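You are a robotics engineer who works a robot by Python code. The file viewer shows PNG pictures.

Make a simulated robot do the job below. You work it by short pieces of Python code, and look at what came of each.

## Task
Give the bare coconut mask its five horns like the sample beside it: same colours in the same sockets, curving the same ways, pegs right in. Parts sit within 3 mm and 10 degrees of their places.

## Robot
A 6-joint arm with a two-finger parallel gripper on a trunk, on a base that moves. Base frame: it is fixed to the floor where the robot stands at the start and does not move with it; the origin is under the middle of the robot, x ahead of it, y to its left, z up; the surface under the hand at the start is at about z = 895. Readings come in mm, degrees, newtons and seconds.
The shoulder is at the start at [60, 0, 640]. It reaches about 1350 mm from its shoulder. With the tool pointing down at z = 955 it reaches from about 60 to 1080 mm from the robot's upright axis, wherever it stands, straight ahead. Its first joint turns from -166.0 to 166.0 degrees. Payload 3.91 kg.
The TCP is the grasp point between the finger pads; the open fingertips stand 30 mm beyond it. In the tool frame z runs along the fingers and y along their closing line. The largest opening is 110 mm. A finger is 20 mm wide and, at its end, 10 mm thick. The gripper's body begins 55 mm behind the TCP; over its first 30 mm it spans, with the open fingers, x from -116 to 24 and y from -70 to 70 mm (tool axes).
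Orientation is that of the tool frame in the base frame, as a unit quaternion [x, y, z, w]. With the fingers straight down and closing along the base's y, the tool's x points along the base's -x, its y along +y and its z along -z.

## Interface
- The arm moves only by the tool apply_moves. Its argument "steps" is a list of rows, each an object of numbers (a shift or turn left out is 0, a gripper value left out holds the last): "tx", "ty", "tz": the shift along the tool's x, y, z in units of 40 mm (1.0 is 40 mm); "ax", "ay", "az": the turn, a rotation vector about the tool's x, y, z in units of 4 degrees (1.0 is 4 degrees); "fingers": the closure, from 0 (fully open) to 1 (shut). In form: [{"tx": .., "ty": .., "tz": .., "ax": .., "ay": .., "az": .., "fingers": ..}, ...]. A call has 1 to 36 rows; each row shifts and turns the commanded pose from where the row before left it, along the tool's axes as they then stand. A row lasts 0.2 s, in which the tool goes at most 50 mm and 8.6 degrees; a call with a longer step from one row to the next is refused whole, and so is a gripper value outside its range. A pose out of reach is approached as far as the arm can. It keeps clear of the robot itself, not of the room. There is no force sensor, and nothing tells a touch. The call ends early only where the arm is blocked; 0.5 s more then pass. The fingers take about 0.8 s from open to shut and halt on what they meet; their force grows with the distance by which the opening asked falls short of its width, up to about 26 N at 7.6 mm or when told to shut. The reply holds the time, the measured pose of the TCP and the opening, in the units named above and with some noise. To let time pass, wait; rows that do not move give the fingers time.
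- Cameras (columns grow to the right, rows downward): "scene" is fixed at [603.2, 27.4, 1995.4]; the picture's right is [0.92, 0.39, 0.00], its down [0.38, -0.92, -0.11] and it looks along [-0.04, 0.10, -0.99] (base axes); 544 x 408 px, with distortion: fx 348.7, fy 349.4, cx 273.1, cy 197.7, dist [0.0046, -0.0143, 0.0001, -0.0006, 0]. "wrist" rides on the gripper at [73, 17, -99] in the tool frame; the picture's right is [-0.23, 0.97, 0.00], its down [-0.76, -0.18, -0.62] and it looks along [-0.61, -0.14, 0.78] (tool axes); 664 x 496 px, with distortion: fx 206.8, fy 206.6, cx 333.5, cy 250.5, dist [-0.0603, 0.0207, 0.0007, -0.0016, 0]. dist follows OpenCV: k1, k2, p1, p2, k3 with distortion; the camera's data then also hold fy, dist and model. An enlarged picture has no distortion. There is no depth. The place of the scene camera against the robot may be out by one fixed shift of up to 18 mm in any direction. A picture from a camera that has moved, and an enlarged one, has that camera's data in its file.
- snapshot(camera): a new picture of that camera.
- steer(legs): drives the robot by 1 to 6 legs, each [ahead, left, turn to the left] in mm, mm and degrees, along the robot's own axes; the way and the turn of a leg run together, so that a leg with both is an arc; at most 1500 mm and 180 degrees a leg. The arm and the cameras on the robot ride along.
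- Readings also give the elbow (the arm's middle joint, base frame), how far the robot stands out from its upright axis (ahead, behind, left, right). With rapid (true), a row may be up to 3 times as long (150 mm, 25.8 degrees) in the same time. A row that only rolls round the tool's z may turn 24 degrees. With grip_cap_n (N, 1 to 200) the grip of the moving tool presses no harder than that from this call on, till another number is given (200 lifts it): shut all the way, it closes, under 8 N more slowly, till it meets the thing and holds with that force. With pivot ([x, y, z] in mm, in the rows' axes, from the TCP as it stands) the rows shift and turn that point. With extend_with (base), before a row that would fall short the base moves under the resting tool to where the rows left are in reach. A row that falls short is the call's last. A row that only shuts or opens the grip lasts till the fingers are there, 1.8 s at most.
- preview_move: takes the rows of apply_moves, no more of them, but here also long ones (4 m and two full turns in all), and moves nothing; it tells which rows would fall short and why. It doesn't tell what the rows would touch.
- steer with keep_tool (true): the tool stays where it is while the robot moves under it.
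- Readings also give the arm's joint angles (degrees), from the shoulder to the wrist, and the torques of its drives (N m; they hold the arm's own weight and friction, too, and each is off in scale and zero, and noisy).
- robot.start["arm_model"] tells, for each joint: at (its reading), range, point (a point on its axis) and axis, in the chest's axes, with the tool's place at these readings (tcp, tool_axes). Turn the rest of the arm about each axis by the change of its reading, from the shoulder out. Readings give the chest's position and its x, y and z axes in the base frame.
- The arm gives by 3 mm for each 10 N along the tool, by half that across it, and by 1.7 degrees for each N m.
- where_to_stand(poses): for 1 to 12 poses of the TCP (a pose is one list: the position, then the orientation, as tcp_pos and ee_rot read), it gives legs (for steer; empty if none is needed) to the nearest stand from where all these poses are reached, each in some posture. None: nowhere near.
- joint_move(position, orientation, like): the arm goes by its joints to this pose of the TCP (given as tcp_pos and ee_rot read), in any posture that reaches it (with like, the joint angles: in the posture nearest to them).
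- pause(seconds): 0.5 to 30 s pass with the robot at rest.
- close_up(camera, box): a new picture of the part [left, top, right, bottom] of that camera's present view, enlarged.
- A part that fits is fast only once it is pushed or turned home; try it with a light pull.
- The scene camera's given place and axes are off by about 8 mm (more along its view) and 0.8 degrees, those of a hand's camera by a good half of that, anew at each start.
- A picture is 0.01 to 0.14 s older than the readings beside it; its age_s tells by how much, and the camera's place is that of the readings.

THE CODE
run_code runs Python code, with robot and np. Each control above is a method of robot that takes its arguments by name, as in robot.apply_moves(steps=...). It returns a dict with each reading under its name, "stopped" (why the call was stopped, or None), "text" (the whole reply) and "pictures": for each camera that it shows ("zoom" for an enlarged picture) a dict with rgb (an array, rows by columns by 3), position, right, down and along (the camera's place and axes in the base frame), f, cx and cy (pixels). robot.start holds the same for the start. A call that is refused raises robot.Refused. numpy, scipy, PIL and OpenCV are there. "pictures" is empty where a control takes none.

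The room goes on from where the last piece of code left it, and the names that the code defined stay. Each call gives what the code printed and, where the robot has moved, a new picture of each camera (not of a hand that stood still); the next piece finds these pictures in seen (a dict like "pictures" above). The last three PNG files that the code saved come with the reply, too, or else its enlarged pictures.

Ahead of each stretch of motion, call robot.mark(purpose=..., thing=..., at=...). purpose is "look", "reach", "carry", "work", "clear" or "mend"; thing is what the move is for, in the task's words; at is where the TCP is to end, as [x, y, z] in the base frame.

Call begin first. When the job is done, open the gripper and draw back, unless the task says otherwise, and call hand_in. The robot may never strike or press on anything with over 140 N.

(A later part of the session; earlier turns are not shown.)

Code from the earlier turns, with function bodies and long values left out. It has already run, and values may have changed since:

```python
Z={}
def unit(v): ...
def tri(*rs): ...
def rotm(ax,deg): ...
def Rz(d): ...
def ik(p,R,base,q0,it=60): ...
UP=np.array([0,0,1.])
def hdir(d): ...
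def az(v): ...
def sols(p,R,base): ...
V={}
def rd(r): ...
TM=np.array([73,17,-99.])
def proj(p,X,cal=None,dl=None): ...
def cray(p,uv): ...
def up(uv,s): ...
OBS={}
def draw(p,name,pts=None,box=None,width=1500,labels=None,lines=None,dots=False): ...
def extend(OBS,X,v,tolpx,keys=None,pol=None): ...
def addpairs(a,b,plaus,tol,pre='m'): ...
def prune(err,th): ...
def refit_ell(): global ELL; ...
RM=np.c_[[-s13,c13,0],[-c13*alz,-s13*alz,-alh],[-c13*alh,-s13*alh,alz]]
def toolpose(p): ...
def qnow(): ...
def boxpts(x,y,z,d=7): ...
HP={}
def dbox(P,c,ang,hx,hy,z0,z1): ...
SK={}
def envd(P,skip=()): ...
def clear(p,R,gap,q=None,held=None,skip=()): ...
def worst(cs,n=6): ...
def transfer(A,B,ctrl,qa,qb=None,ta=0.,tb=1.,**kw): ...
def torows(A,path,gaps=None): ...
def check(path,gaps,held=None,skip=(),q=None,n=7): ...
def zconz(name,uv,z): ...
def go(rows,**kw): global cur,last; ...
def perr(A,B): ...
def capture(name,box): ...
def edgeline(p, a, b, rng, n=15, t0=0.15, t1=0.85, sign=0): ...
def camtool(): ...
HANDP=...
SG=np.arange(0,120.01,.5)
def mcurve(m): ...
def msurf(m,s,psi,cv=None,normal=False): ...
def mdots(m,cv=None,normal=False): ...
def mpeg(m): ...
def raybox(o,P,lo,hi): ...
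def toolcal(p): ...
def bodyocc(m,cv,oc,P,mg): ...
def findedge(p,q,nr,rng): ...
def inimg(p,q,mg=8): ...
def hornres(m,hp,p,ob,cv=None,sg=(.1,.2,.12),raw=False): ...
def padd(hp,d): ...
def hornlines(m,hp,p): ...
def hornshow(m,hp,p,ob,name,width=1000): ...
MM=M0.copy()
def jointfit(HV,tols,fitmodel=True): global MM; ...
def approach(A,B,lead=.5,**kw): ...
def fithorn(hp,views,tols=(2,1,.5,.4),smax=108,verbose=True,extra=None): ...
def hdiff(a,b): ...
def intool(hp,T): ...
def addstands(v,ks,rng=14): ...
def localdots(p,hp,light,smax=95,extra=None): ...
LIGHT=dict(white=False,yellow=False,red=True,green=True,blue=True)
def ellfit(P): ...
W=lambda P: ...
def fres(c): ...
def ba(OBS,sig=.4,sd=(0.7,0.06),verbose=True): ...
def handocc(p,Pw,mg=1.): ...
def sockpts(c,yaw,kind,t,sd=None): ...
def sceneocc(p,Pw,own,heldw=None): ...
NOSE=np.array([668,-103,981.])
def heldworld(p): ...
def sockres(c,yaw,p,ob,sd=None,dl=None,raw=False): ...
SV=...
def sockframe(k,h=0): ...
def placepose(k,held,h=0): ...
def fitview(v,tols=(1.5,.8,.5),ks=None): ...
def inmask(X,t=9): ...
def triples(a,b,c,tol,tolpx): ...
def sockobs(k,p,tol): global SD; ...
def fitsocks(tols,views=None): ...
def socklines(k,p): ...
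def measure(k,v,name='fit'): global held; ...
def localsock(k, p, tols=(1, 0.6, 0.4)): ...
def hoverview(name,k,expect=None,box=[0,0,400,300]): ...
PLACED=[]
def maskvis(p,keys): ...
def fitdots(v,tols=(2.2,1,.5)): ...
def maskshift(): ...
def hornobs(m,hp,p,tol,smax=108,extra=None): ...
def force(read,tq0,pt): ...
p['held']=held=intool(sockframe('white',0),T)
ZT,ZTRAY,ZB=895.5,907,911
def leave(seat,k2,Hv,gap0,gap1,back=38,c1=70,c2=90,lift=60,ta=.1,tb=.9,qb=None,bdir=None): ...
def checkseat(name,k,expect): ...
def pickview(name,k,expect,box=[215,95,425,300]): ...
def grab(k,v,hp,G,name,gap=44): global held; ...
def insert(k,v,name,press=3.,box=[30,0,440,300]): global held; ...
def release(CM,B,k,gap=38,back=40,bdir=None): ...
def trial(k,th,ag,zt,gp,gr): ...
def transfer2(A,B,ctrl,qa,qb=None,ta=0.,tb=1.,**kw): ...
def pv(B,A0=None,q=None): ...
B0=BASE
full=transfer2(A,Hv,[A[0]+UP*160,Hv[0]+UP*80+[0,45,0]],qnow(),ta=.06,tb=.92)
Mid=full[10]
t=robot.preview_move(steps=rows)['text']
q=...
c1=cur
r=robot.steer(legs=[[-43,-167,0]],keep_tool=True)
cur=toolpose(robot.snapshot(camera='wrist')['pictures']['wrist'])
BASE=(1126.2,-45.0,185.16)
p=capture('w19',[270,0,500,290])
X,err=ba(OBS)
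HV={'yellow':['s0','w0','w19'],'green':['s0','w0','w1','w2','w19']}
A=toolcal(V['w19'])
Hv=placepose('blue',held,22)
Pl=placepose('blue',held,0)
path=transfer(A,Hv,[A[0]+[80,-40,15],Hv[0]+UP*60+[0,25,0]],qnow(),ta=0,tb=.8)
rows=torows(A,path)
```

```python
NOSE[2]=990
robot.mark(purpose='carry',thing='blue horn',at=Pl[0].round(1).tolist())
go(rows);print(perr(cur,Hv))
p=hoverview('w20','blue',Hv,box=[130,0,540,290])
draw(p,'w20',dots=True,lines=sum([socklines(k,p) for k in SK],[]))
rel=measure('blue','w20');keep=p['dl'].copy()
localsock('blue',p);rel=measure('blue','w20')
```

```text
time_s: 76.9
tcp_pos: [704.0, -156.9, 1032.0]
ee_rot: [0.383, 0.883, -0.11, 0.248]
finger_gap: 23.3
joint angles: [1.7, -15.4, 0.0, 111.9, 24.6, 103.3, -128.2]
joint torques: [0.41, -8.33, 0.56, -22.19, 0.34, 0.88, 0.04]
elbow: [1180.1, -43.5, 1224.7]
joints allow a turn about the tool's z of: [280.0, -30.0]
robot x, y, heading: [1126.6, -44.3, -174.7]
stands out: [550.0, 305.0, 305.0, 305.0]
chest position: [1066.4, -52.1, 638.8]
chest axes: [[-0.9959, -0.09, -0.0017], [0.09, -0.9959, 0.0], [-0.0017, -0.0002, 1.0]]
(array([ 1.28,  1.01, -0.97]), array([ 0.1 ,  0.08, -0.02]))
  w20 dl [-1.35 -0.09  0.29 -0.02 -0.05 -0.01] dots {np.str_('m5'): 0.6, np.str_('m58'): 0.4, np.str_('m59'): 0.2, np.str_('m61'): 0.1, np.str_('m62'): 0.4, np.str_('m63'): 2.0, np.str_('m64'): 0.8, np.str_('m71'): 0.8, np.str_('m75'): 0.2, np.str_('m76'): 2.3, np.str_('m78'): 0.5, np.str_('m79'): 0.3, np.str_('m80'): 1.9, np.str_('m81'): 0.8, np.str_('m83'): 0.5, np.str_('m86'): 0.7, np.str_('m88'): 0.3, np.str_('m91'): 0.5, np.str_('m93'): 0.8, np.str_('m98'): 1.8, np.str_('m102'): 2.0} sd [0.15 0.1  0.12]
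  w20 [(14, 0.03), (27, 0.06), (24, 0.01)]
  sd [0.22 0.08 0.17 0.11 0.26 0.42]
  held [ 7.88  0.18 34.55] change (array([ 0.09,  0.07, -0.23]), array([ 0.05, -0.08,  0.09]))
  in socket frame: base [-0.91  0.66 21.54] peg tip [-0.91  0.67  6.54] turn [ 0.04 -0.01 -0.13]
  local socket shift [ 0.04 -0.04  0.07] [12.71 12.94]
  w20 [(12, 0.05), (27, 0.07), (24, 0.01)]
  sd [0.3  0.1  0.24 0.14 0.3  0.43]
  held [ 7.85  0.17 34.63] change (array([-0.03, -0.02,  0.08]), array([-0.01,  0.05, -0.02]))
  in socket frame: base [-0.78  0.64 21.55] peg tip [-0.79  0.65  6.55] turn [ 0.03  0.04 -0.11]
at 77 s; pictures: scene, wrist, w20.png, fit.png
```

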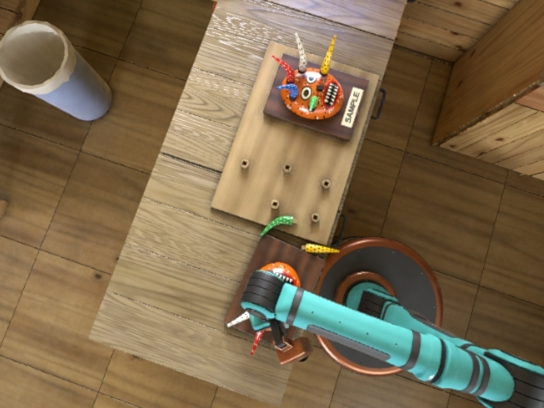

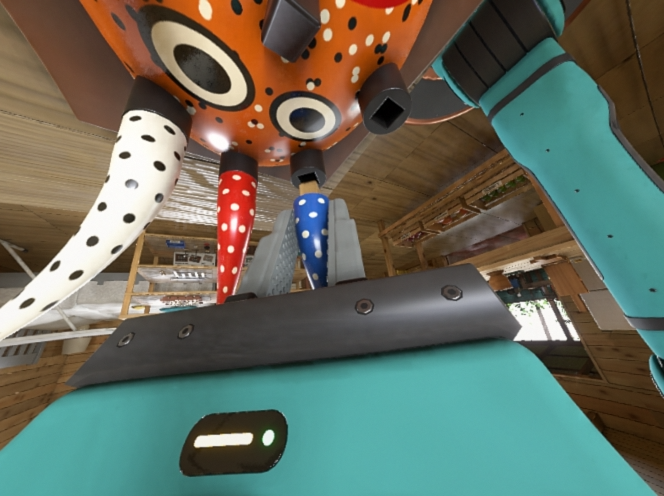

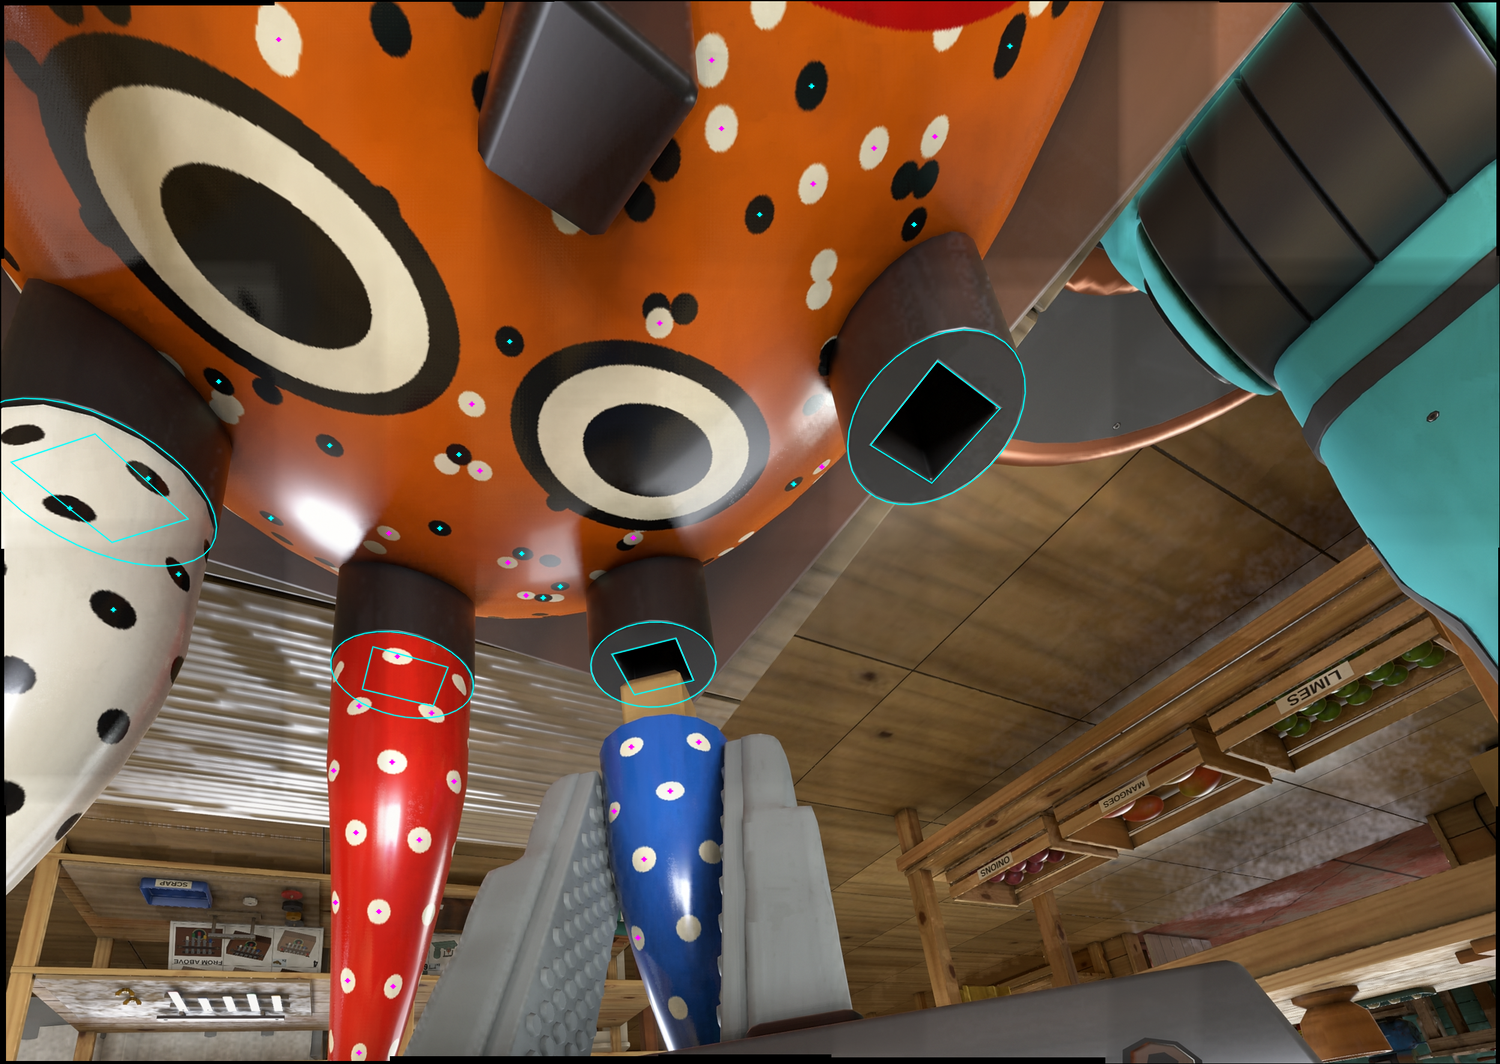

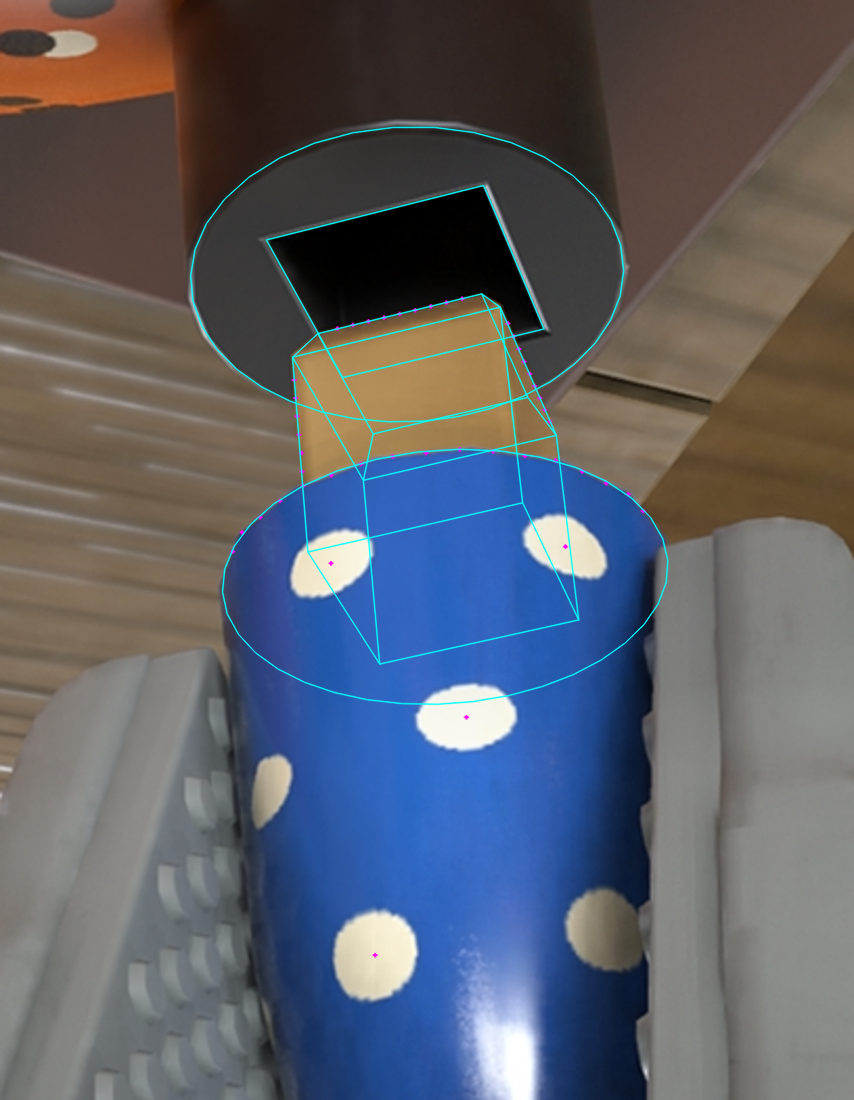

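```python
CM,B,tq0=insert('blue','w20','w21',press=3.2,box=[130,0,540,290])
```

```text
time_s: 78.7
tcp_pos: [704.3, -157.4, 1010.4]
ee_rot: [0.382, 0.883, -0.11, 0.248]
finger_gap: 23.3
joint angles: [1.5, -15.3, 0.0, 114.1, 24.5, 101.2, -128.9]
joint torques: [0.21, -4.99, 0.44, -17.62, -0.2, 0.24, 0.04]
elbow: [1178.6, -44.9, 1223.5]
joints allow a turn about the tool's z of: [290.0, -30.0]
robot x, y, heading: [1126.6, -44.3, -174.7]
stands out: [550.0, 305.0, 305.0, 305.0]
chest position: [1066.5, -52.0, 638.8]
chest axes: [[-0.9959, -0.09, -0.0014], [0.09, -0.9959, 0.0001], [-0.0014, 0.0, 1.0]]
(array([ 1.18, -1.08, -0.53]), array([-0.01, -0.14, -0.15])) (array([-0.27,  1.31,  9.39]), array([ 0.3 , -0.01,  0.05,  0.02,  0.  ,  0.  ]))
  w21 dl [-1.11  0.45  0.56 -0.    0.08  0.03] dots {np.str_('m5'): 1.8, np.str_('m10'): 0.6, np.str_('m14'): 0.8, np.str_('m58'): 0.3, np.str_('m59'): 0.4, np.str_('m61'): 0.2, np.str_('m62'): 0.9, np.str_('m64'): 0.7, np.str_('m75'): 0.3, np.str_('m76'): 2.8, np.str_('m79'): 0.2, np.str_('m80'): 0.9, np.str_('m81'): 0.7, np.str_('m82'): 0.1, np.str_('m83'): 0.6, np.str_('m86'): 0.3, np.str_('m88'): 0.0, np.str_('m91'): 0.5, np.str_('m93'): 0.5} sd [0.15 0.08 0.1 ]
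  w21 [(14, 0.04), (26, 0.05), (0, None)]
  sd [0.24 0.17 0.22 0.23 0.54 0.63]
  held [ 7.9   0.12 34.55] change (array([ 0.05, -0.05, -0.08]), array([ 0.16, -0.  ,  0.11]))
  in socket frame: base [ 0.42 -0.42  0.02] peg tip [  0.44  -0.43 -14.98] turn [-0.04 -0.05 -0.31]
at 79 s; pictures: scene, wrist, fit.png
```

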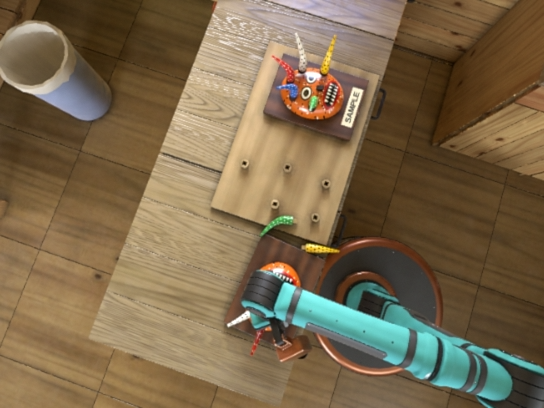

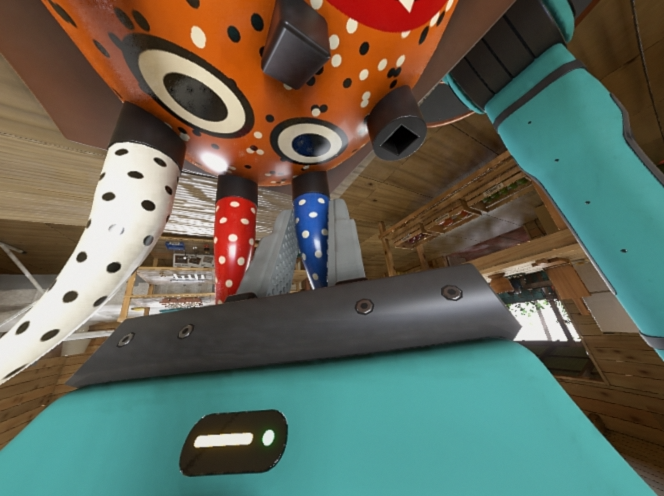

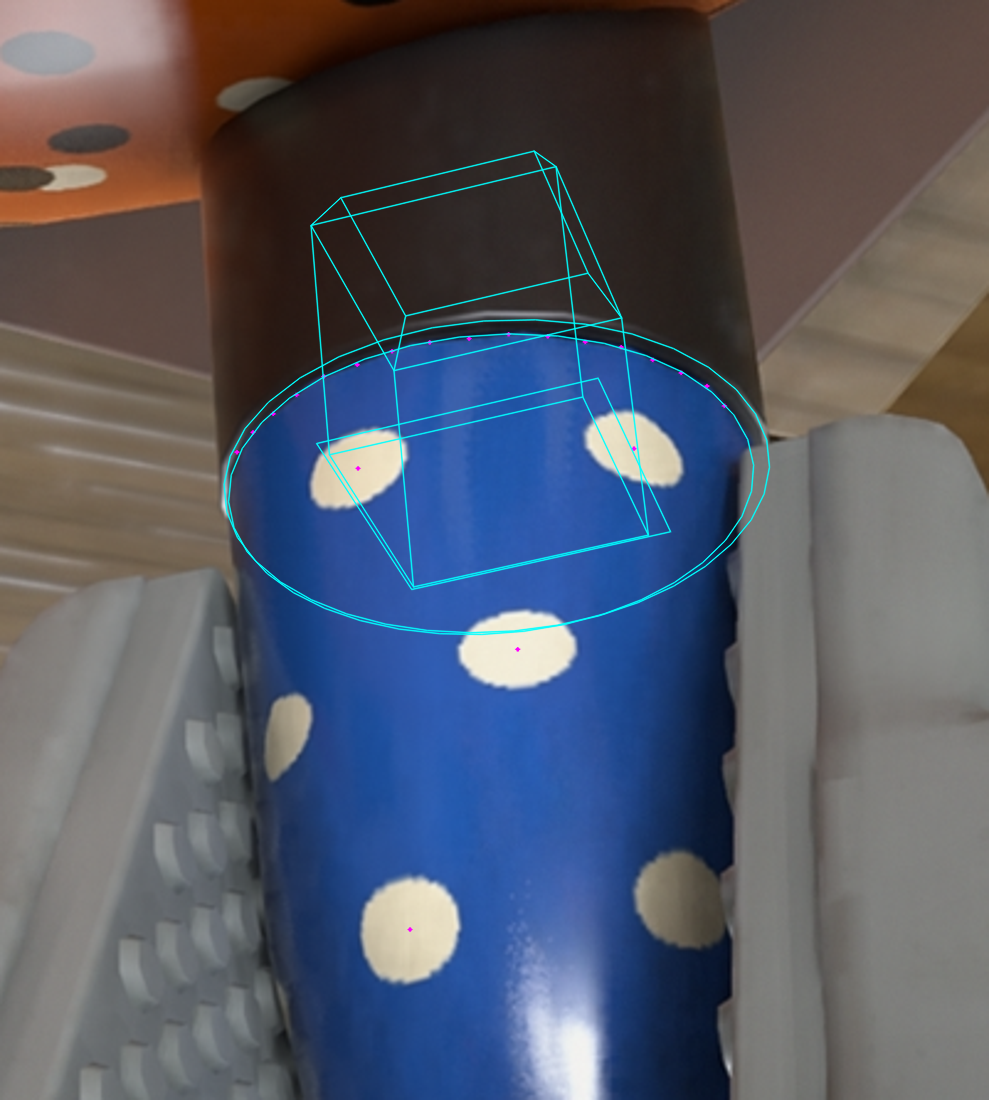

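```python
HP['blue']=sockframe('blue',0);PLACED.append('blue')
CM=release(CM,B,'blue',gap=32,back=44,bdir=unit(hdir(130)+UP*1.1))
hp=checkseat('w22','blue',CM)
s19=1100/V['w19']['rgb'].shape[0]
for n in('wy1','wgy1'): Z[n]['cam']='wrist';Z[n]['dl']=V['w0']['dl']
print('corner',tri(cray(Z['gy1'],up((847,672),2)),cray(Z['wy1'],up((393,792),2)),cray(V['w19'],up((778,178),s19))))
print('tray corner',tri(cray(Z['gy1'],up((863,488),2)),cray(Z['wy1'],up((712,655),2))))
for q in [(150,361),(400,472),(560,547),(700,610)]: print(zconz('gy1',q,911))
for q in [(100,230),(400,330),(700,433)]: print(zconz('gy1',q,907))
q=proj(V['w19'],HP['yellow'][0])[0];draw(V['w19'],'y19',box=[q[0]-250,q[1]-230,q[0]+400,q[1]+220],width=1300)
```

```text
5 rows; joints min [   2.  -15.  109.   24.  101. -131.] max [   5.  -13.  114.   24.  105. -129.] maxstep 1.7
[(('finger', 'sock_blue'), (3.6, 0)), (('finger', 'blue'), (3.7, 0)), (('finger', 'red'), (5.1, 0)), (('finger', 'sock_red'), (10.0, 0))]
time_s: 80.6
tcp_pos: [685.1, -136.3, 1041.4]
ee_rot: [0.382, 0.883, -0.109, 0.25]
finger_gap: 32.2
joint angles: [4.4, -13.6, 0.0, 109.5, 23.8, 105.1, -130.5]
joint torques: [-0.68, -10.75, 0.36, -22.02, 0.32, 0.72, 0.12]
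elbow: [1163.6, -48.1, 1225.8]
joints allow a turn about the tool's z of: [280.0, -20.0]
robot x, y, heading: [1126.6, -44.3, -174.7]
stands out: [569.0, 305.0, 305.0, 305.0]
chest position: [1066.2, -52.1, 638.8]
chest axes: [[-0.9959, -0.09, -0.0019], [0.09, -0.9959, 0.0], [-0.0019, -0.0001, 1.0]]
  w22 dl [ 0.33  0.21  0.5   0.03 -0.02 -0.02] dots {np.str_('m1'): 0.3, np.str_('m5'): 0.5, np.str_('m7'): 0.1, np.str_('m9'): 0.2, np.str_('m10'): 0.1, np.str_('m11'): 0.3, np.str_('m12'): 0.2, np.str_('m14'): 0.4, np.str_('m59'): 0.2, np.str_('m61'): 0.1, np.str_('m62'): 0.3, np.str_('m64'): 0.8, np.str_('m75'): 0.4, np.str_('m76'): 1.7, np.str_('m79'): 0.3, np.str_('m80'): 0.9, np.str_('m81'): 0.3, np.str_('m82'): 0.3, np.str_('m83'): 0.1, np.str_('m86'): 0.3, np.str_('m88'): 0.2, np.str_('m91'): 0.4, np.str_('m93'): 0.4, np.str_('m102'): 1.0} sd [0.12 0.11 0.13]
  w22 [(22, 0.04), (59, 0.05), (0, None)]
  sd [0.25 0.12 0.23 0.15 0.39 0.35]
  seated blue [ 0.54 -0.33 -0.04] [ 0.09 -0.1   0.03]
corner (array([774.74,  43.47, 912.  ]), [0.26, 0.32, 0.41])
tray corner (array([761.43,  88.05, 908.79]), [0.67, 0.67])
[582.63  46.52 911.  ]
[652.01  45.47 911.  ]
[696.55  43.89 911.  ]
[735.11  43.12 911.  ]
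[557.65  72.28 907.  ]
[638.31  78.71 907.  ]
[718.79  84.4  907.  ]
at 81 s; pictures: scene, wrist, fit.png, y19.png
```

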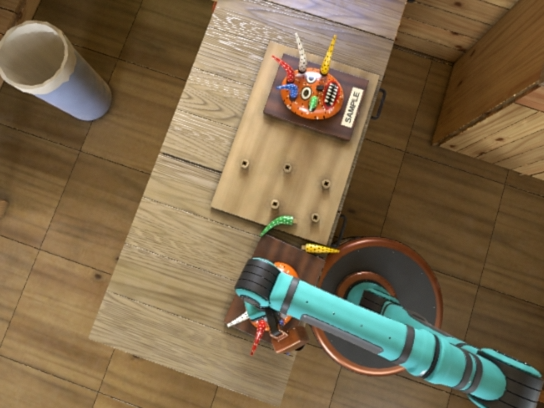

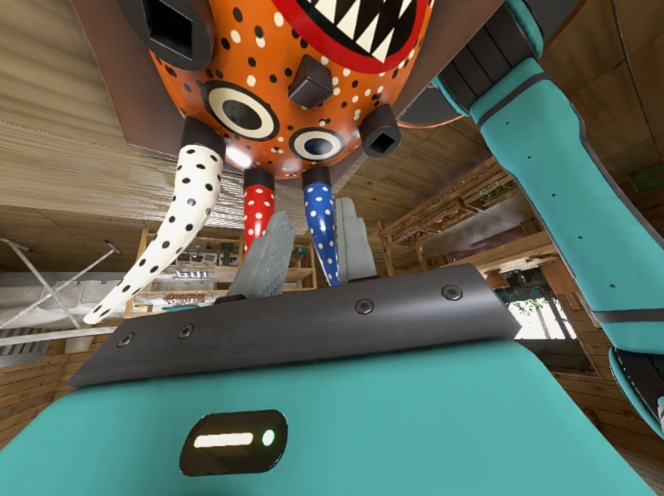

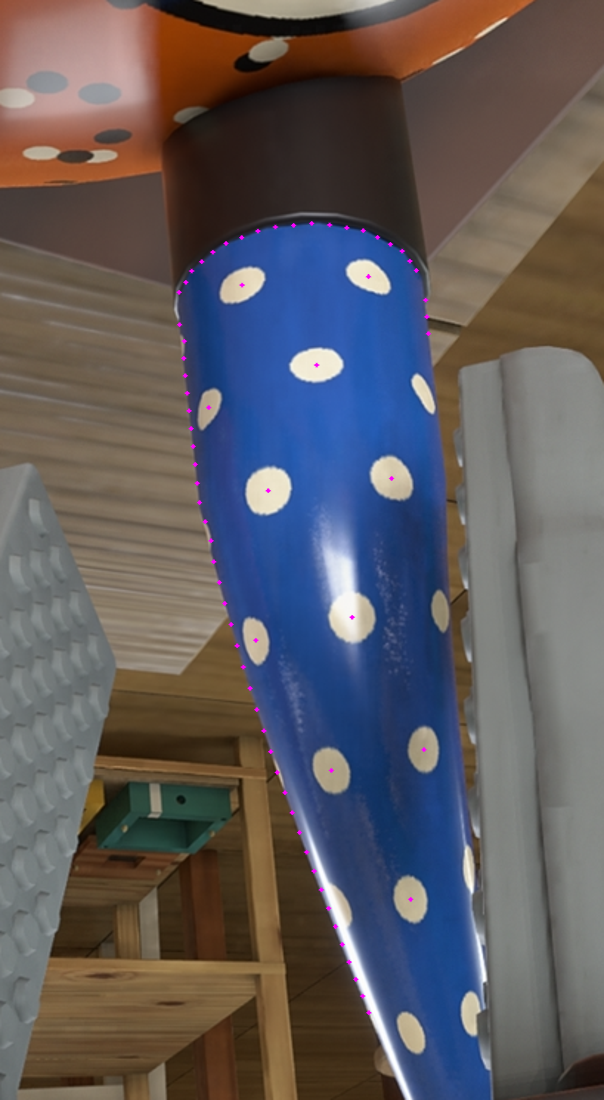

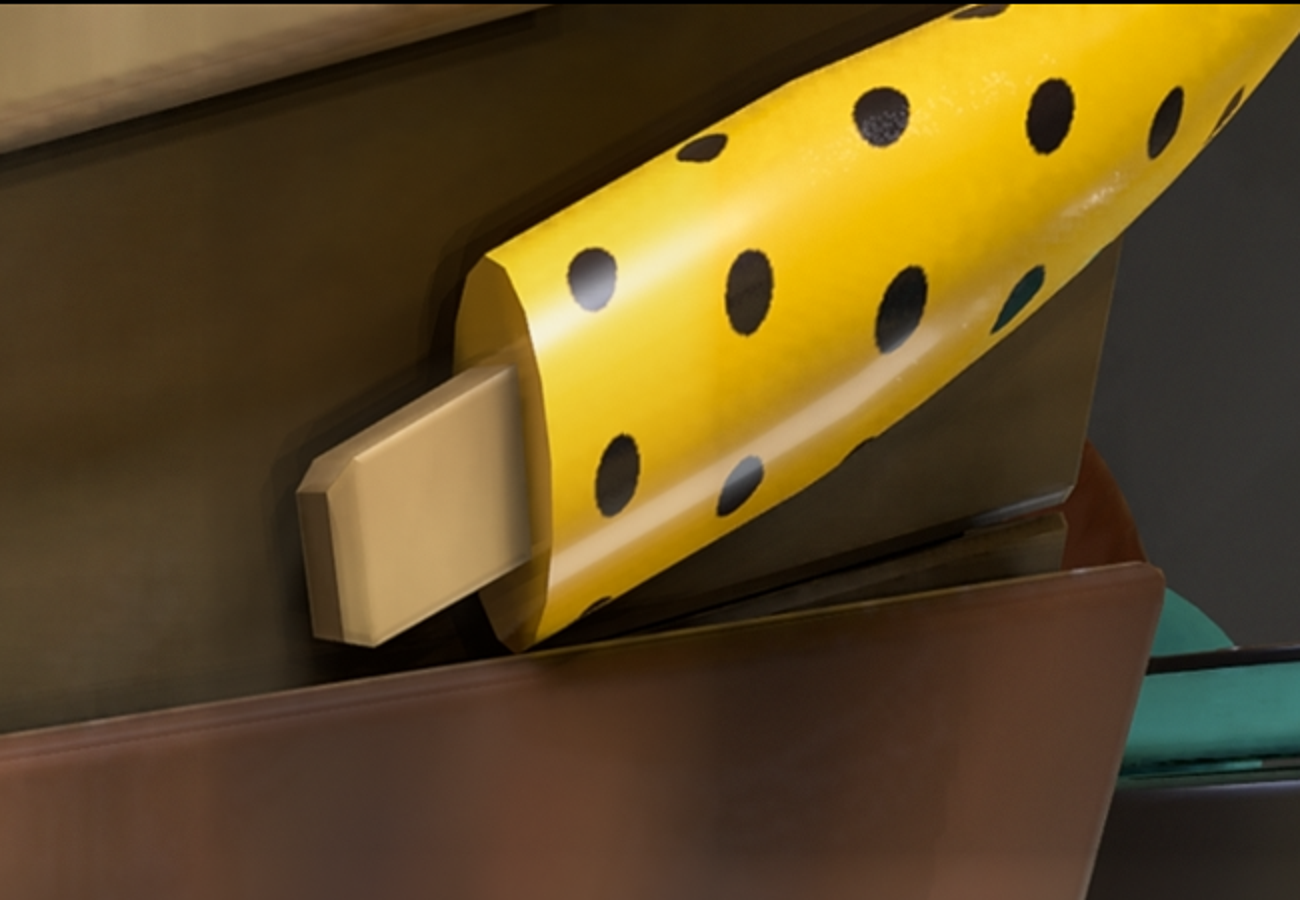

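```python
Z['cam1']['cam']='scene';T2=toolcal(V['w2'])
def tl(q): o,d=cray(Z['cam1'],up(q,2));return T2[1].T@(o-T2[0]),T2[1].T@d
oc,Rc=camtool()
for nm,c0 in(('true',oc),('nominal',TM)):
    print(nm,tri(tl((824,275)),(c0,Rc[:,2])))
for back in(22,28):
    for q in[(780,231),(870,233),(868,322),(775,320)]:
        o,d=tl(q);t=(-back-(o-oc)@Rc[:,2])/(d@Rc[:,2]);print(back,(o+d*t-oc)@Rc,o+d*t)
for q in[(640,153),(662,155),(813,510),(570,152),(772,505),(712,555)]:
    o,d=tl(q);print('body',q,o+d*(24-o[0])/d[0])
# top edges of board and tray near the yellow horn, from two sides
def lineplane(p,a,b): 
    o,d1=cray(p,a);_,d2=cray(p,b);n=unit(np.cross(d1,d2));return n,n@o
def edge3d(P0,P1,views,rng=6):
    pl=[]
    for v in views:
        q=proj(V[v],np.array([P0,P1]));a,b,e=edgeline(V[v],q[0],q[1],rng,n=25,t0=0,t1=1);pl.append(lineplane(V[v],a,b));print('   ',v,round(e,2),(a-q[0]).round(1),(b-q[1]).round(1))
    for x in(P0[0],P1[0]): print(x,np.linalg.lstsq(np.array([n[1:] for n,c in pl]),np.array([c-n[0]*x for n,c in pl]),rcond=None)[0])
edge3d([600,46.4,912],[680,45,912],['s0','w0','w19','w1'])
for v in('w1','w19','w0'):
    q=proj(V[v],np.array([[640,45.7,912],[640,79,907.3]]));c=q.mean(0);L=[proj(V[v],np.array(l)) for l in([[590,46.6,912],[630,45.9,912]],[[590,75.2,907.3],[630,78.4,907.3]])]
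    draw(V[v],'e_'+v,lines=L,box=[c[0]-200,c[1]-170,c[0]+200,c[1]+170],width=800)
```

```text
true (array([  98.98,   30.48, -142.02]), [4.82, 4.82])
nominal (array([  82.15,   17.98, -112.  ]), [1.32, 1.32])
22 [-26.36   9.57 -22.  ] [  77.84    2.36 -117.76]
22 [-21.68 -13.39 -22.  ] [  94.27   11.09 -103.52]
22 [  0.95  -7.84 -22.  ] [  85.01   32.15 -107.27]
22 [ -3.97  15.81 -22.  ] [  68.11   23.05 -121.94]
28 [-25.18  10.55 -28.  ] [  80.49    4.1  -123.08]
28 [-20.53 -12.25 -28.  ] [  96.8    12.78 -108.94]
28 [  1.94  -6.74 -28.  ] [  87.61   33.69 -112.66]
28 [ -2.95  16.75 -28.  ] [  70.82   24.65 -127.23]
body (640, 153) [ 24.   -54.25 -69.56]
body (662, 155) [ 24.   -54.54 -58.01]
body (813, 510) [ 24.    57.05 -62.23]
body (570, 152) [  24.    -51.65 -105.9 ]
body (772, 505) [ 24.    55.   -82.83]
body (712, 555) [  24.     68.55 -123.92]
    s0 0.06 [ 0.6 -1.3] [ 0.7 -1.6]
    w0 0.03 [0.9 0.3] [1.4 0.5]
    w19 0.11 [0.1 0.9] [-0.3 -1.8]
    w1 0.06 [-1.6  0.4] [-2.8  0.8]
600 [ 46.72 911.96]
680 [ 45.55 911.87]
at 81 s; pictures: e_w1.png, e_w19.png, e_w0.png
```

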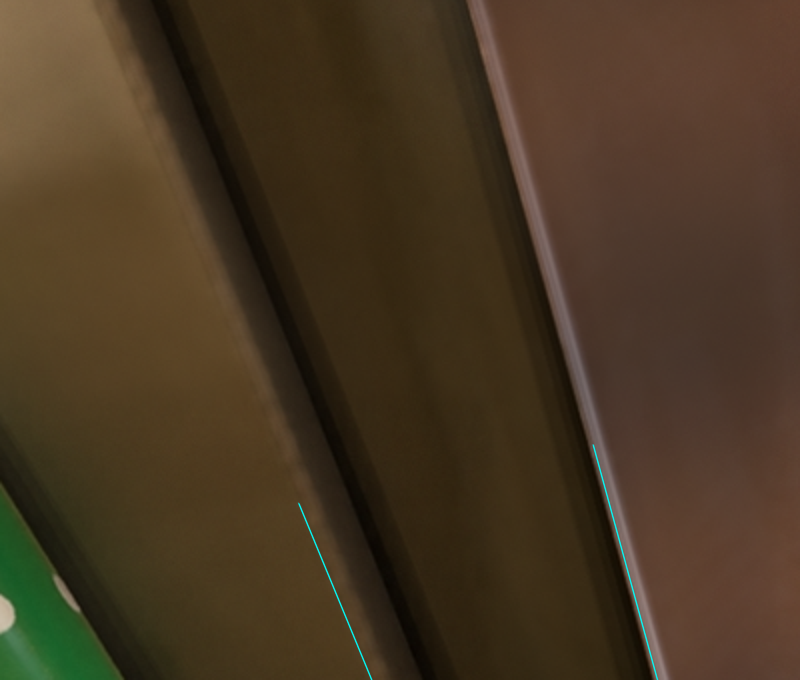

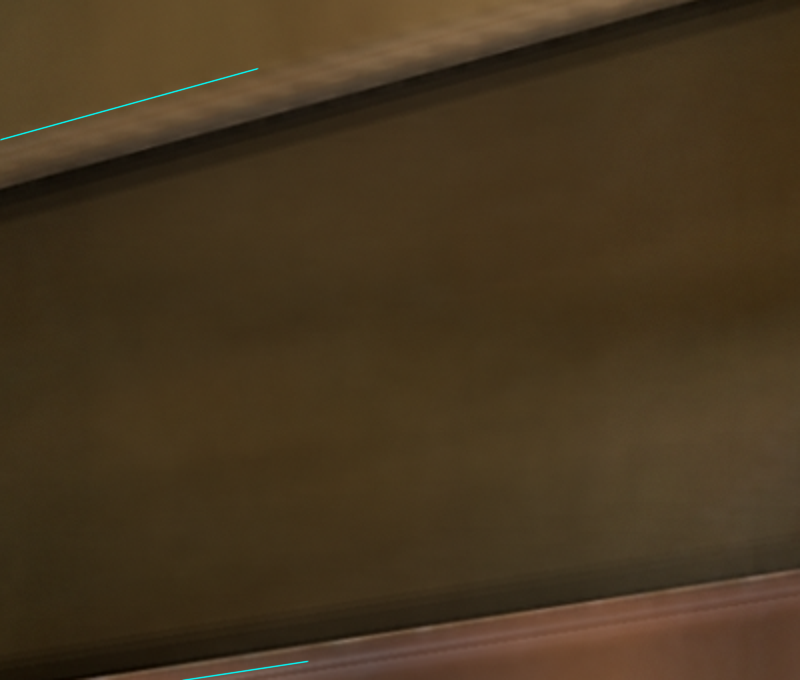

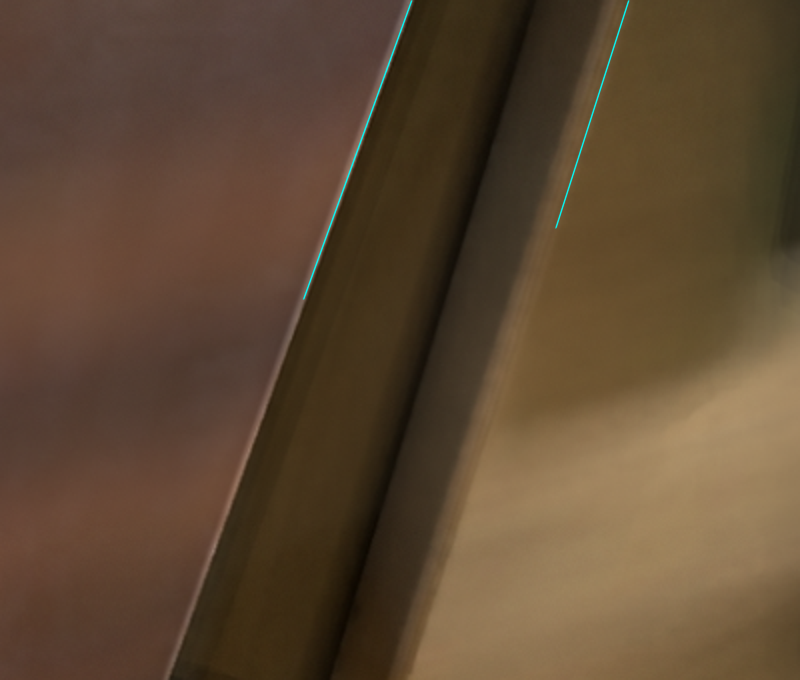

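```python
HANDP['cam']=np.vstack([boxpts((-13,13),(-13,13),(-17,10),5)@RM.T+TM,np.array([TM-RM[:,2]*14+(np.array([30,7,-140])-TM+RM[:,2]*14)*t+d for t in np.linspace(0,1,8) for d in([5,0,0],[0,6,0],[0,-6,0])])])
HANDP['rail']=np.vstack([boxpts((-25,25),(-56,56),(-80,-55),5),boxpts((-24,24),(-55,55),(-120,-80),6)])
def fingerpts(gap,d=4):
    g=gap/2;P=np.vstack([boxpts((-10,10),(g,g+10),(26,30),d),boxpts((-10,10),(g,g+12.7),(5,26),4),boxpts((-11,11),(g,g+15),(-55,5),5)])
    return np.vstack([P,P*[1,-1,1]])
_envd=envd
def envd(P,skip=()):
    d=_envd(P,skip)
    if 'board' in d: d['board']=dbox(P,(668.9,-98.5),-.9,105,145,ZT,913)
    if 'tray' in d: d['tray']=dbox(P,(551.6,359.5),4.1,190,288,ZT,907.2)
    return d
ZT=895.2
print(envd(np.array([[719,45.8,900],[719,83.3,900.]]))['board'],envd(np.array([[719,83.3,900.]]))['tray'])
def ygrasp(th,rho,s0,z0,lat=0,hp=None):
    o,Rh=hp or HP['yellow'];ah=hdir(az(Rh[:,2]));l=np.cross(UP,ah)
    zz=-(UP*np.cos(np.radians(th))+ah*np.sin(np.radians(th)));xx=-ah*np.cos(np.radians(th))+UP*np.sin(np.radians(th))
    R=rotm(Rh[:,2],-rho)@np.c_[xx,np.cross(zz,xx),zz];C=o+Rh[:,2]*s0
    tipc=C+R[:,2]*z0+l*lat     # middle of the fingertips' ends: z0 beyond the axis at s0
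    return tipc-R[:,2]*30,R
def depth(G,hp=None):
    o,Rh=hp or HP['yellow'];ss=np.array([8,12,16,20,24,28,32,36]);cv=mcurve(MM);C=np.c_[np.interp(ss,SG,cv[1]),0*ss,np.interp(ss,SG,cv[2])]@Rh.T+o
    Y=(C-G[0])@G[1];return np.where(np.abs(Y[:,0])<10.3,30-Y[:,2],np.nan)
def fclear(G,gaps=(23,26,29)):
    out=[]
    for g in gaps:
        d=envd(fingerpts(g,1.5)@G[1].T+G[0],skip=tuple(HP));out.append([d['board'].min(),d['tray'].min()])
    return np.min(out,0)
for th in(0,8,16):
  for s0 in(22,27,32):
    best=None
    for rho in(0,3,5,7,9):
        z0=0
        for _ in range(4): z0+=fclear(ygrasp(th,rho,s0,z0)).min()-.3
        if best is None or z0>best[0]+.05: best=(z0,rho)
    G=ygrasp(th,best[1],s0,best[0]);h=intool(HP['yellow'],G);Pl=placepose('yellow',h,0);qb=sols(*Pl,BASE)[0]
    print(th,s0,'rho',best[1],'z0',round(best[0],1),'depth',depth(G).round(1),qb.round(0));print('      ',[(a,b[0]) for a,b in worst([clear(*Pl,33,qb,skip=('yellow',))],4)])
```

```text
[ 0.07 37.56] [-0.54]
0 22 rho 9 z0 2.0 depth [ nan -0.7  0.3  1.4  2.3  3.   3.3  nan] [-14. -34. 139. -84.  27.  92.]
       [(('rail', 'blue'), -10.0), (('cam', 'mask'), 7.2), (('finger', 'sock_yellow'), 12.2), (('cam', 'sock_green'), 13.0)]
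0 27 rho 9 z0 3.3 depth [nan nan nan 1.4 2.3 3.  3.3 3.3] [-14. -34. 138. -83.  26.  91.]
       [(('rail', 'blue'), -8.6), (('cam', 'mask'), 9.5), (('cam', 'sock_green'), 12.2), (('cam', 'sock_blue'), 14.6)]
0 32 rho 7 z0 4.8 depth [nan nan nan nan 2.4 3.1 3.4 3.4] [-12. -34. 138. -82.  23.  88.]
       [(('rail', 'blue'), -8.6), (('cam', 'sock_green'), 8.0), (('cam', 'mask'), 12.3), (('cam', 'sock_blue'), 17.8)]
8 22 rho 7 z0 1.1 depth [ nan -2.9 -1.3  0.3  1.7  2.9  3.8  nan] [-11. -34. 136. -58.  25.  65.]
       [(('rail', 'blue'), -6.3), (('finger', 'sock_yellow'), 12.8), (('cam', 'sock_green'), 14.6), (('finger', 'white'), 20.7)]
8 27 rho 7 z0 2.6 depth [ nan  nan -1.8 -0.2  1.2  2.4  3.3  3.8] [-11. -34. 135. -57.  25.  64.]
       [(('rail', 'blue'), -3.9), (('cam', 'sock_green'), 13.5), (('finger', 'sock_yellow'), 17.1), (('finger', 'white'), 20.8)]
8 32 rho 7 z0 4.2 depth [nan nan nan nan 0.7 1.9 2.8 3.4] [-11. -34. 134. -56.  25.  63.]
       [(('rail', 'blue'), -0.6), (('cam', 'sock_green'), 12.7), (('finger', 'white'), 21.3), (('finger', 'sock_yellow'), 21.4)]
16 22 rho 7 z0 -0.3 depth [ nan -5.5 -3.4 -1.3  0.6  2.3  3.7  nan] [-10. -33. 132. -39.  30.  46.]
       [(('rail', 'blue'), 4.0), (('finger', 'sock_yellow'), 14.2), (('finger', 'white'), 21.3), (('cam', 'sock_green'), 22.4)]
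16 27 rho 7 z0 1.3 depth [ nan  nan -4.5 -2.4 -0.5  1.2  2.6  3.7] [-10. -33. 131. -38.  31.  46.]
       [(('rail', 'blue'), 7.5), (('finger', 'sock_yellow'), 18.2), (('finger', 'white'), 21.7), (('cam', 'sock_green'), 24.4)]
16 32 rho 7 z0 2.9 depth [ nan  nan  nan -3.5 -1.5  0.2  1.6  2.7] [-10. -32. 131. -38.  31.  45.]
       [(('rail', 'blue'), 11.2), (('finger', 'sock_yellow'), 22.2), (('finger', 'white'), 22.4), (('cam', 'blue'), 25.5)]
at 81 s; pictures: none, as the robot has not moved
```

```python
def quality(G,hp=None):
    o,Rh=hp or HP['yellow'];cv=mcurve(MM);s,ps=[a.ravel() for a in np.meshgrid(np.arange(0,60,.5),np.radians(np.arange(0,360,2.)))]
    P,N=msurf(MM,s,ps,cv,True);Y=(P@Rh.T+o-G[0])@G[1];N=N@Rh.T@G[1];k=(np.abs(Y[:,0])<9.7)&(Y[:,2]<30);out=[]
    for sg in(1,-1):
        y=np.where(k,sg*Y[:,1],-9);w=(y-(y.max()-.6)).clip(0);i=y.argmax()
        out.append((round(2*y.max(),1),round(s[i],1),round(float(s[w>0].min()),0),round(float(s[w>0].max()),0),round(float(np.degrees(np.arcsin(-(w*(N@(G[1].T@unit(np.cross(Rh[:,2],G[1][:,1]))))).sum()/w.sum()))),1)))
    return out
for th in(8,11,14,17,20):
  for s0 in(23,27):
    for rho in(0,3.5,7):
        z0=0
        for _ in range(3): z0+=fclear(ygrasp(th,rho,s0,z0),(23,29)).min()-.2
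        G=ygrasp(th,rho,s0,z0);h=intool(HP['yellow'],G);Pl=placepose('yellow',h,0)
        c=clear(*Pl,33,skip=('yellow',))
        print(th,s0,rho,'z0 %.1f'%z0,'rail-blue %.1f'%c['rail','blue'],'cam %.1f'%min(v for k,v in c.items() if k[0]=='cam'),[tuple(map(float,x)) for x in quality(G)][0])
```

```text
8 23 0 z0 -1.2 rail-blue 3.7 cam 11.3 (23.6, 23.5, 16.0, 28.0, -10.5)
8 23 3.5 z0 0.2 rail-blue -1.2 cam 11.7 (23.8, 21.0, 14.0, 28.0, -7.6)
8 23 7 z0 1.6 rail-blue -6.1 cam 14.3 (24.1, 17.5, 14.0, 28.0, -5.0)
8 27 0 z0 -0.1 rail-blue 5.2 cam 10.3 (23.5, 23.5, 18.0, 29.0, -11.6)
8 27 3.5 z0 1.4 rail-blue 0.8 cam 10.7 (23.8, 22.0, 18.0, 28.0, -7.7)
8 27 7 z0 2.7 rail-blue -3.9 cam 13.4 (24.0, 19.0, 18.0, 28.0, -4.6)
11 23 0 z0 -1.7 rail-blue 5.9 cam 13.4 (23.4, 24.0, 18.0, 29.0, -11.2)
11 23 3.5 z0 -0.3 rail-blue 1.6 cam 13.6 (23.8, 22.5, 16.0, 28.0, -8.0)
11 23 7 z0 1.1 rail-blue -2.5 cam 15.8 (24.0, 20.0, 14.0, 28.0, -5.6)
11 27 0 z0 -0.6 rail-blue 7.7 cam 13.8 (23.2, 24.5, 20.0, 30.0, -12.6)
11 27 3.5 z0 0.9 rail-blue 3.7 cam 13.8 (23.7, 24.0, 18.0, 28.0, -8.9)
11 27 7 z0 2.2 rail-blue 0.0 cam 15.9 (23.9, 21.0, 18.0, 28.0, -6.2)
14 23 0 z0 -2.2 rail-blue 8.6 cam 17.9 (23.3, 24.0, 20.0, 30.0, -11.5)
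14 23 3.5 z0 -0.8 rail-blue 5.0 cam 17.8 (23.7, 24.0, 18.0, 28.0, -8.4)
14 23 7 z0 0.6 rail-blue 1.6 cam 19.3 (23.9, 21.5, 15.0, 28.0, -6.0)
14 27 0 z0 -1.1 rail-blue 10.6 cam 19.5 (22.8, 24.5, 20.0, 32.0, -13.6)
14 27 3.5 z0 0.4 rail-blue 7.2 cam 19.2 (23.5, 24.0, 20.0, 30.0, -9.8)
14 27 7 z0 1.7 rail-blue 4.4 cam 20.5 (23.8, 23.5, 18.0, 28.0, -7.2)
17 23 0 z0 -2.8 rail-blue 11.7 cam 23.9 (23.0, 24.5, 21.0, 30.0, -11.7)
17 23 3.5 z0 -1.4 rail-blue 8.7 cam 23.5 (23.6, 24.0, 20.0, 29.0, -8.7)
17 23 7 z0 0.1 rail-blue 6.3 cam 24.4 (23.8, 22.0, 17.0, 28.0, -6.3)
17 27 0 z0 -1.7 rail-blue 13.9 cam 26.1 (22.4, 26.0, 22.0, 33.0, -13.5)
17 27 3.5 z0 -0.2 rail-blue 11.2 cam 25.5 (23.2, 24.5, 20.0, 30.0, -10.5)
17 27 7 z0 1.2 rail-blue 9.1 cam 26.3 (23.7, 23.5, 18.0, 29.0, -7.9)
20 23 0 z0 -3.4 rail-blue 15.1 cam 30.5 (22.7, 25.0, 22.0, 32.0, -11.6)
20 23 3.5 z0 -1.9 rail-blue 12.9 cam 29.9 (23.4, 24.5, 20.0, 30.0, -9.0)
20 23 7 z0 -0.5 rail-blue 11.3 cam 27.7 (23.8, 24.0, 18.0, 28.0, -6.6)
20 27 0 z0 -2.2 rail-blue 17.5 cam 32.9 (22.1, 28.0, 23.0, 34.0, -12.9)
20 27 3.5 z0 -0.7 rail-blue 15.5 cam 32.3 (22.9, 24.5, 22.0, 32.0, -10.7)
20 27 7 z0 0.7 rail-blue 14.2 cam 27.4 (23.6, 24.0, 20.0, 30.0, -8.5)
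at 81 s; pictures: none, as the robot has not moved
```

```python
def ybest(th,rho,s0,hp=None,gaps=(23,32),m=0.):
    z0=0
    for _ in range(4): z0+=fclear(ygrasp(th,rho,s0,z0),gaps).min()-m
    return z0
for th,s0,rho in[(19,19,7),(19,21,7),(19,21,8),(19,21,9),(19,23,8),(22,19,8)]:
    z0=ybest(th,rho,s0);G=ygrasp(th,rho,s0,z0);h=intool(HP['yellow'],G);Pl=placepose('yellow',h,0);c=clear(*Pl,33,skip=('yellow',))
    print(th,s0,rho,'z0 %.1f'%z0,fclear(G,(23,32)),'rail-blue %.1f'%c['rail','blue'],depth(G).round(1),[tuple(map(float,x)) for x in quality(G)][0])
YG=(20,7.5,21);z0=ybest(*YG);G=ygrasp(*YG,z0);Hv=(G[0]-G[1][:,2]*22,G[1]);A=toolcal(V['w22'])
print(G[0],sols(*G,BASE)[0].round(0),worst([clear(*G,32,sols(*G,BASE)[0])],6))
path=transfer2(A,Hv,[A[0]+[-35,60,60],Hv[0]-G[1][:,2]*130+UP*50+[-60,0,0]],qnow(),ta=.08,tb=.9,wmax=10.5);gaps=[32]*len(path)
check(path,gaps,n=10);rows=torows(A,path,gaps);print(robot.preview_move(steps=rows)['text']);print(np.array([p for p,R in path]).round(0))
```

```text
19 19 7 z0 -1.4 [-0.    0.23] rail-blue 6.7 [-7.7 -5.4 -3.1 -0.9  1.2  3.2  nan  nan] (23.9, 20.5, 16.0, 28.0, -5.0)
19 21 7 z0 -0.8 [-0.   0.2] rail-blue 8.1 [ nan -5.9 -3.7 -1.4  0.7  2.6  4.2  nan] (23.8, 21.5, 17.0, 28.0, -5.6)
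19 21 8 z0 -1.1 [ 0.56 -0.  ] rail-blue 8.0 [ nan -6.2 -3.9 -1.6  0.5  2.4  4.   nan] (23.8, 22.5, 18.0, 28.0, -5.9)
19 21 9 z0 -1.5 [ 1.35 -0.  ] rail-blue 8.1 [ nan -6.6 -4.3 -2.1  0.   1.9  3.5  nan] (23.8, 23.0, 18.0, 29.0, -6.5)
19 23 8 z0 -0.5 [ 0.65 -0.  ] rail-blue 9.5 [ nan -6.7 -4.5 -2.2 -0.1  1.8  3.4  nan] (23.8, 23.5, 18.0, 28.0, -6.8)
22 19 8 z0 -2.2 [ 0.56 -0.  ] rail-blue 11.8 [-8.9 -6.5 -4.  -1.6  0.7  2.8  nan  nan] (23.8, 22.5, 18.0, 28.0, -5.3)
[737.15  69.94 941.83] [ 36. -27. 128.  20.  71. 130.] [(('finger', 'tray'), (-0.0, 0)), (('finger', 'board'), (0.3, 0)), (('finger', 'yellow'), (4.1, 0)), (('finger', 'table'), (12.0, 0)), (('finger', 'S5'), (47.7, 0)), (('finger', 'mask'), (66.3, 0))]
33 rows; joints min [   5.  -29.  107.   20.   74. -131.] max [ 37. -13. 126.  24. 105. 129.] maxstep 9.4
[(('finger', 'yellow'), (12.7, 32)), (('finger', 'tray'), (20.5, 32)), (('finger', 'board'), (21.1, 32)), (('finger', 'red'), (21.6, 0)), (('finger', 'blue'), (22.5, 0)), (('finger', 'white'), (31.0, 0)), (('finger', 'table'), (32.5, 32)), (('finger', 'nose'), (39.0, 0)), (('finger', 'sock_green'), (39.8, 0)), (('finger', 'sock_red'), (46.3, 0))]
every row is in reach
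[[ 681. -129. 1047.]
 [ 676. -112. 1060.]
 [ 675.  -97. 1068.]
 [ 674.  -86. 1073.]
 [ 675.  -76. 1077.]
 [ 676.  -68. 1080.]
 [ 677.  -60. 1083.]
 [ 678.  -53. 1085.]
 [ 679.  -46. 1086.]
 [ 681.  -39. 1087.]
 [ 682.  -32. 1088.]
 [ 684.  -26. 1089.]
 [ 686.  -20. 1089.]
 [ 687.  -14. 1089.]
 [ 689.   -8. 1089.]
 [ 691.   -2. 1089.]
 [ 693.    4. 1088.]
 [ 695.   10. 1087.]
 [ 697.   15. 1086.]
 [ 700.   21. 1085.]
 [ 702.   26. 1083.]
 [ 704.   32. 1080.]
 [ 707.   37. 1078.]
 [ 709.   42. 1074.]
 [ 712.   48. 1070.]
 [ 715.   53. 1066.]
 [ 718.   58. 1060.]
 [ 722.   64. 1052.]
 [ 726.   69. 1041.]
 [ 733.   75. 1021.]
 [ 740.   77.  988.]
 [ 743.   75.  968.]
 [ 744.   74.  962.]]
at 81 s; pictures: scene, wrist
```

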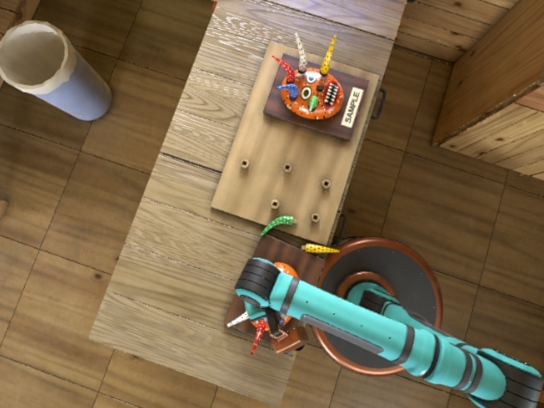

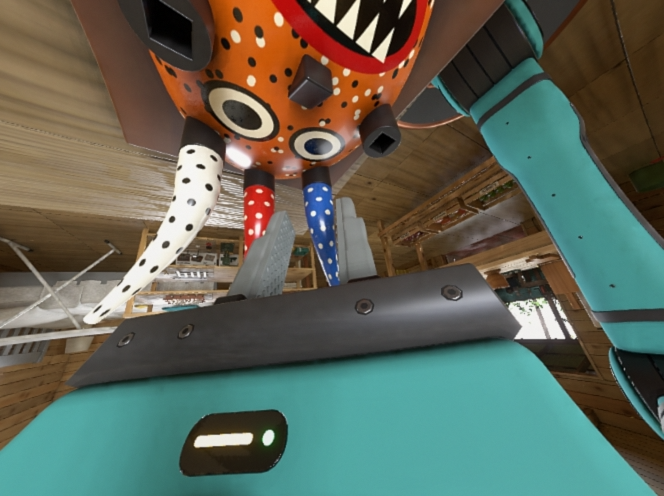

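```python
YG=(21,7.2,19.5);z0=ybest(*YG);G=ygrasp(*YG,z0);Hv=(G[0]-G[1][:,2]*22,G[1]);print(z0,quality(G))
path=transfer2(A,Hv,[A[0]+[-35,60,60],Hv[0]-G[1][:,2]*130+UP*40+[-60,0,0]],qnow(),ta=.08,tb=.9,wmax=10.5,vmax=38);gaps=[32]*len(path)
check(path,gaps,n=5);rows=torows(A,path,gaps);t=robot.preview_move(steps=rows)['text'];assert 'every row' in t
robot.mark(purpose='reach',thing='yellow horn',at=G[0].round(1).tolist())
go(rows,rapid=True);print(perr(cur,Hv))
hp=pickview('w23','yellow',Hv,box=[170,40,470,300])
draw(V['w23'],'w23')
```

```text
-1.5631749552400152 [(np.float64(23.8), np.float64(22.0), 17.0, 28.0, -5.2), (np.float64(23.8), np.float64(21.0), 17.0, 28.0, -5.4)]
33 rows; joints min [   5.  -29.  107.   21.   73. -131.] max [ 38. -13. 126.  24. 105. 129.] maxstep 9.5
[(('finger', 'yellow'), (12.5, 32)), (('finger', 'tray'), (20.5, 32)), (('finger', 'red'), (20.8, 0)), (('finger', 'board'), (20.8, 32)), (('finger', 'blue'), (21.7, 0))]
time_s: 87.6
tcp_pos: [743.4, 72.3, 962.1]
ee_rot: [-0.123, 0.974, -0.084, -0.17]
finger_gap: 32.2
joint angles: [37.9, -28.2, 0.0, 126.3, 20.9, 73.8, 128.4]
joint torques: [0.52, 2.87, 0.63, -22.97, 0.18, 0.07, 0.07]
elbow: [1269.9, -179.6, 1185.3]
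joints allow a turn about the tool's z of: [40.0, -300.0]
robot x, y, heading: [1126.6, -44.3, -174.7]
stands out: [430.0, 305.0, 305.0, 305.0]
chest position: [1066.9, -52.1, 638.8]
chest axes: [[-0.9959, -0.09, -0.0008], [0.09, -0.9959, -0.0002], [-0.0008, -0.0002, 1.0]]
(array([ 0.47, -1.09,  0.92]), array([-0.11, -0.07,  0.16]))
  w23 [(22, 0.02), (70, 0.04), (31, 0.02)]
  sd [0.17 0.06 0.05 0.09 0.2  0.26]
  horn vs known (array([ 0.3 , -0.25, -0.27]), array([ 0.18, -0.02, -0.14]))
at 88 s; pictures: scene, wrist, fit.png, w23.png
```

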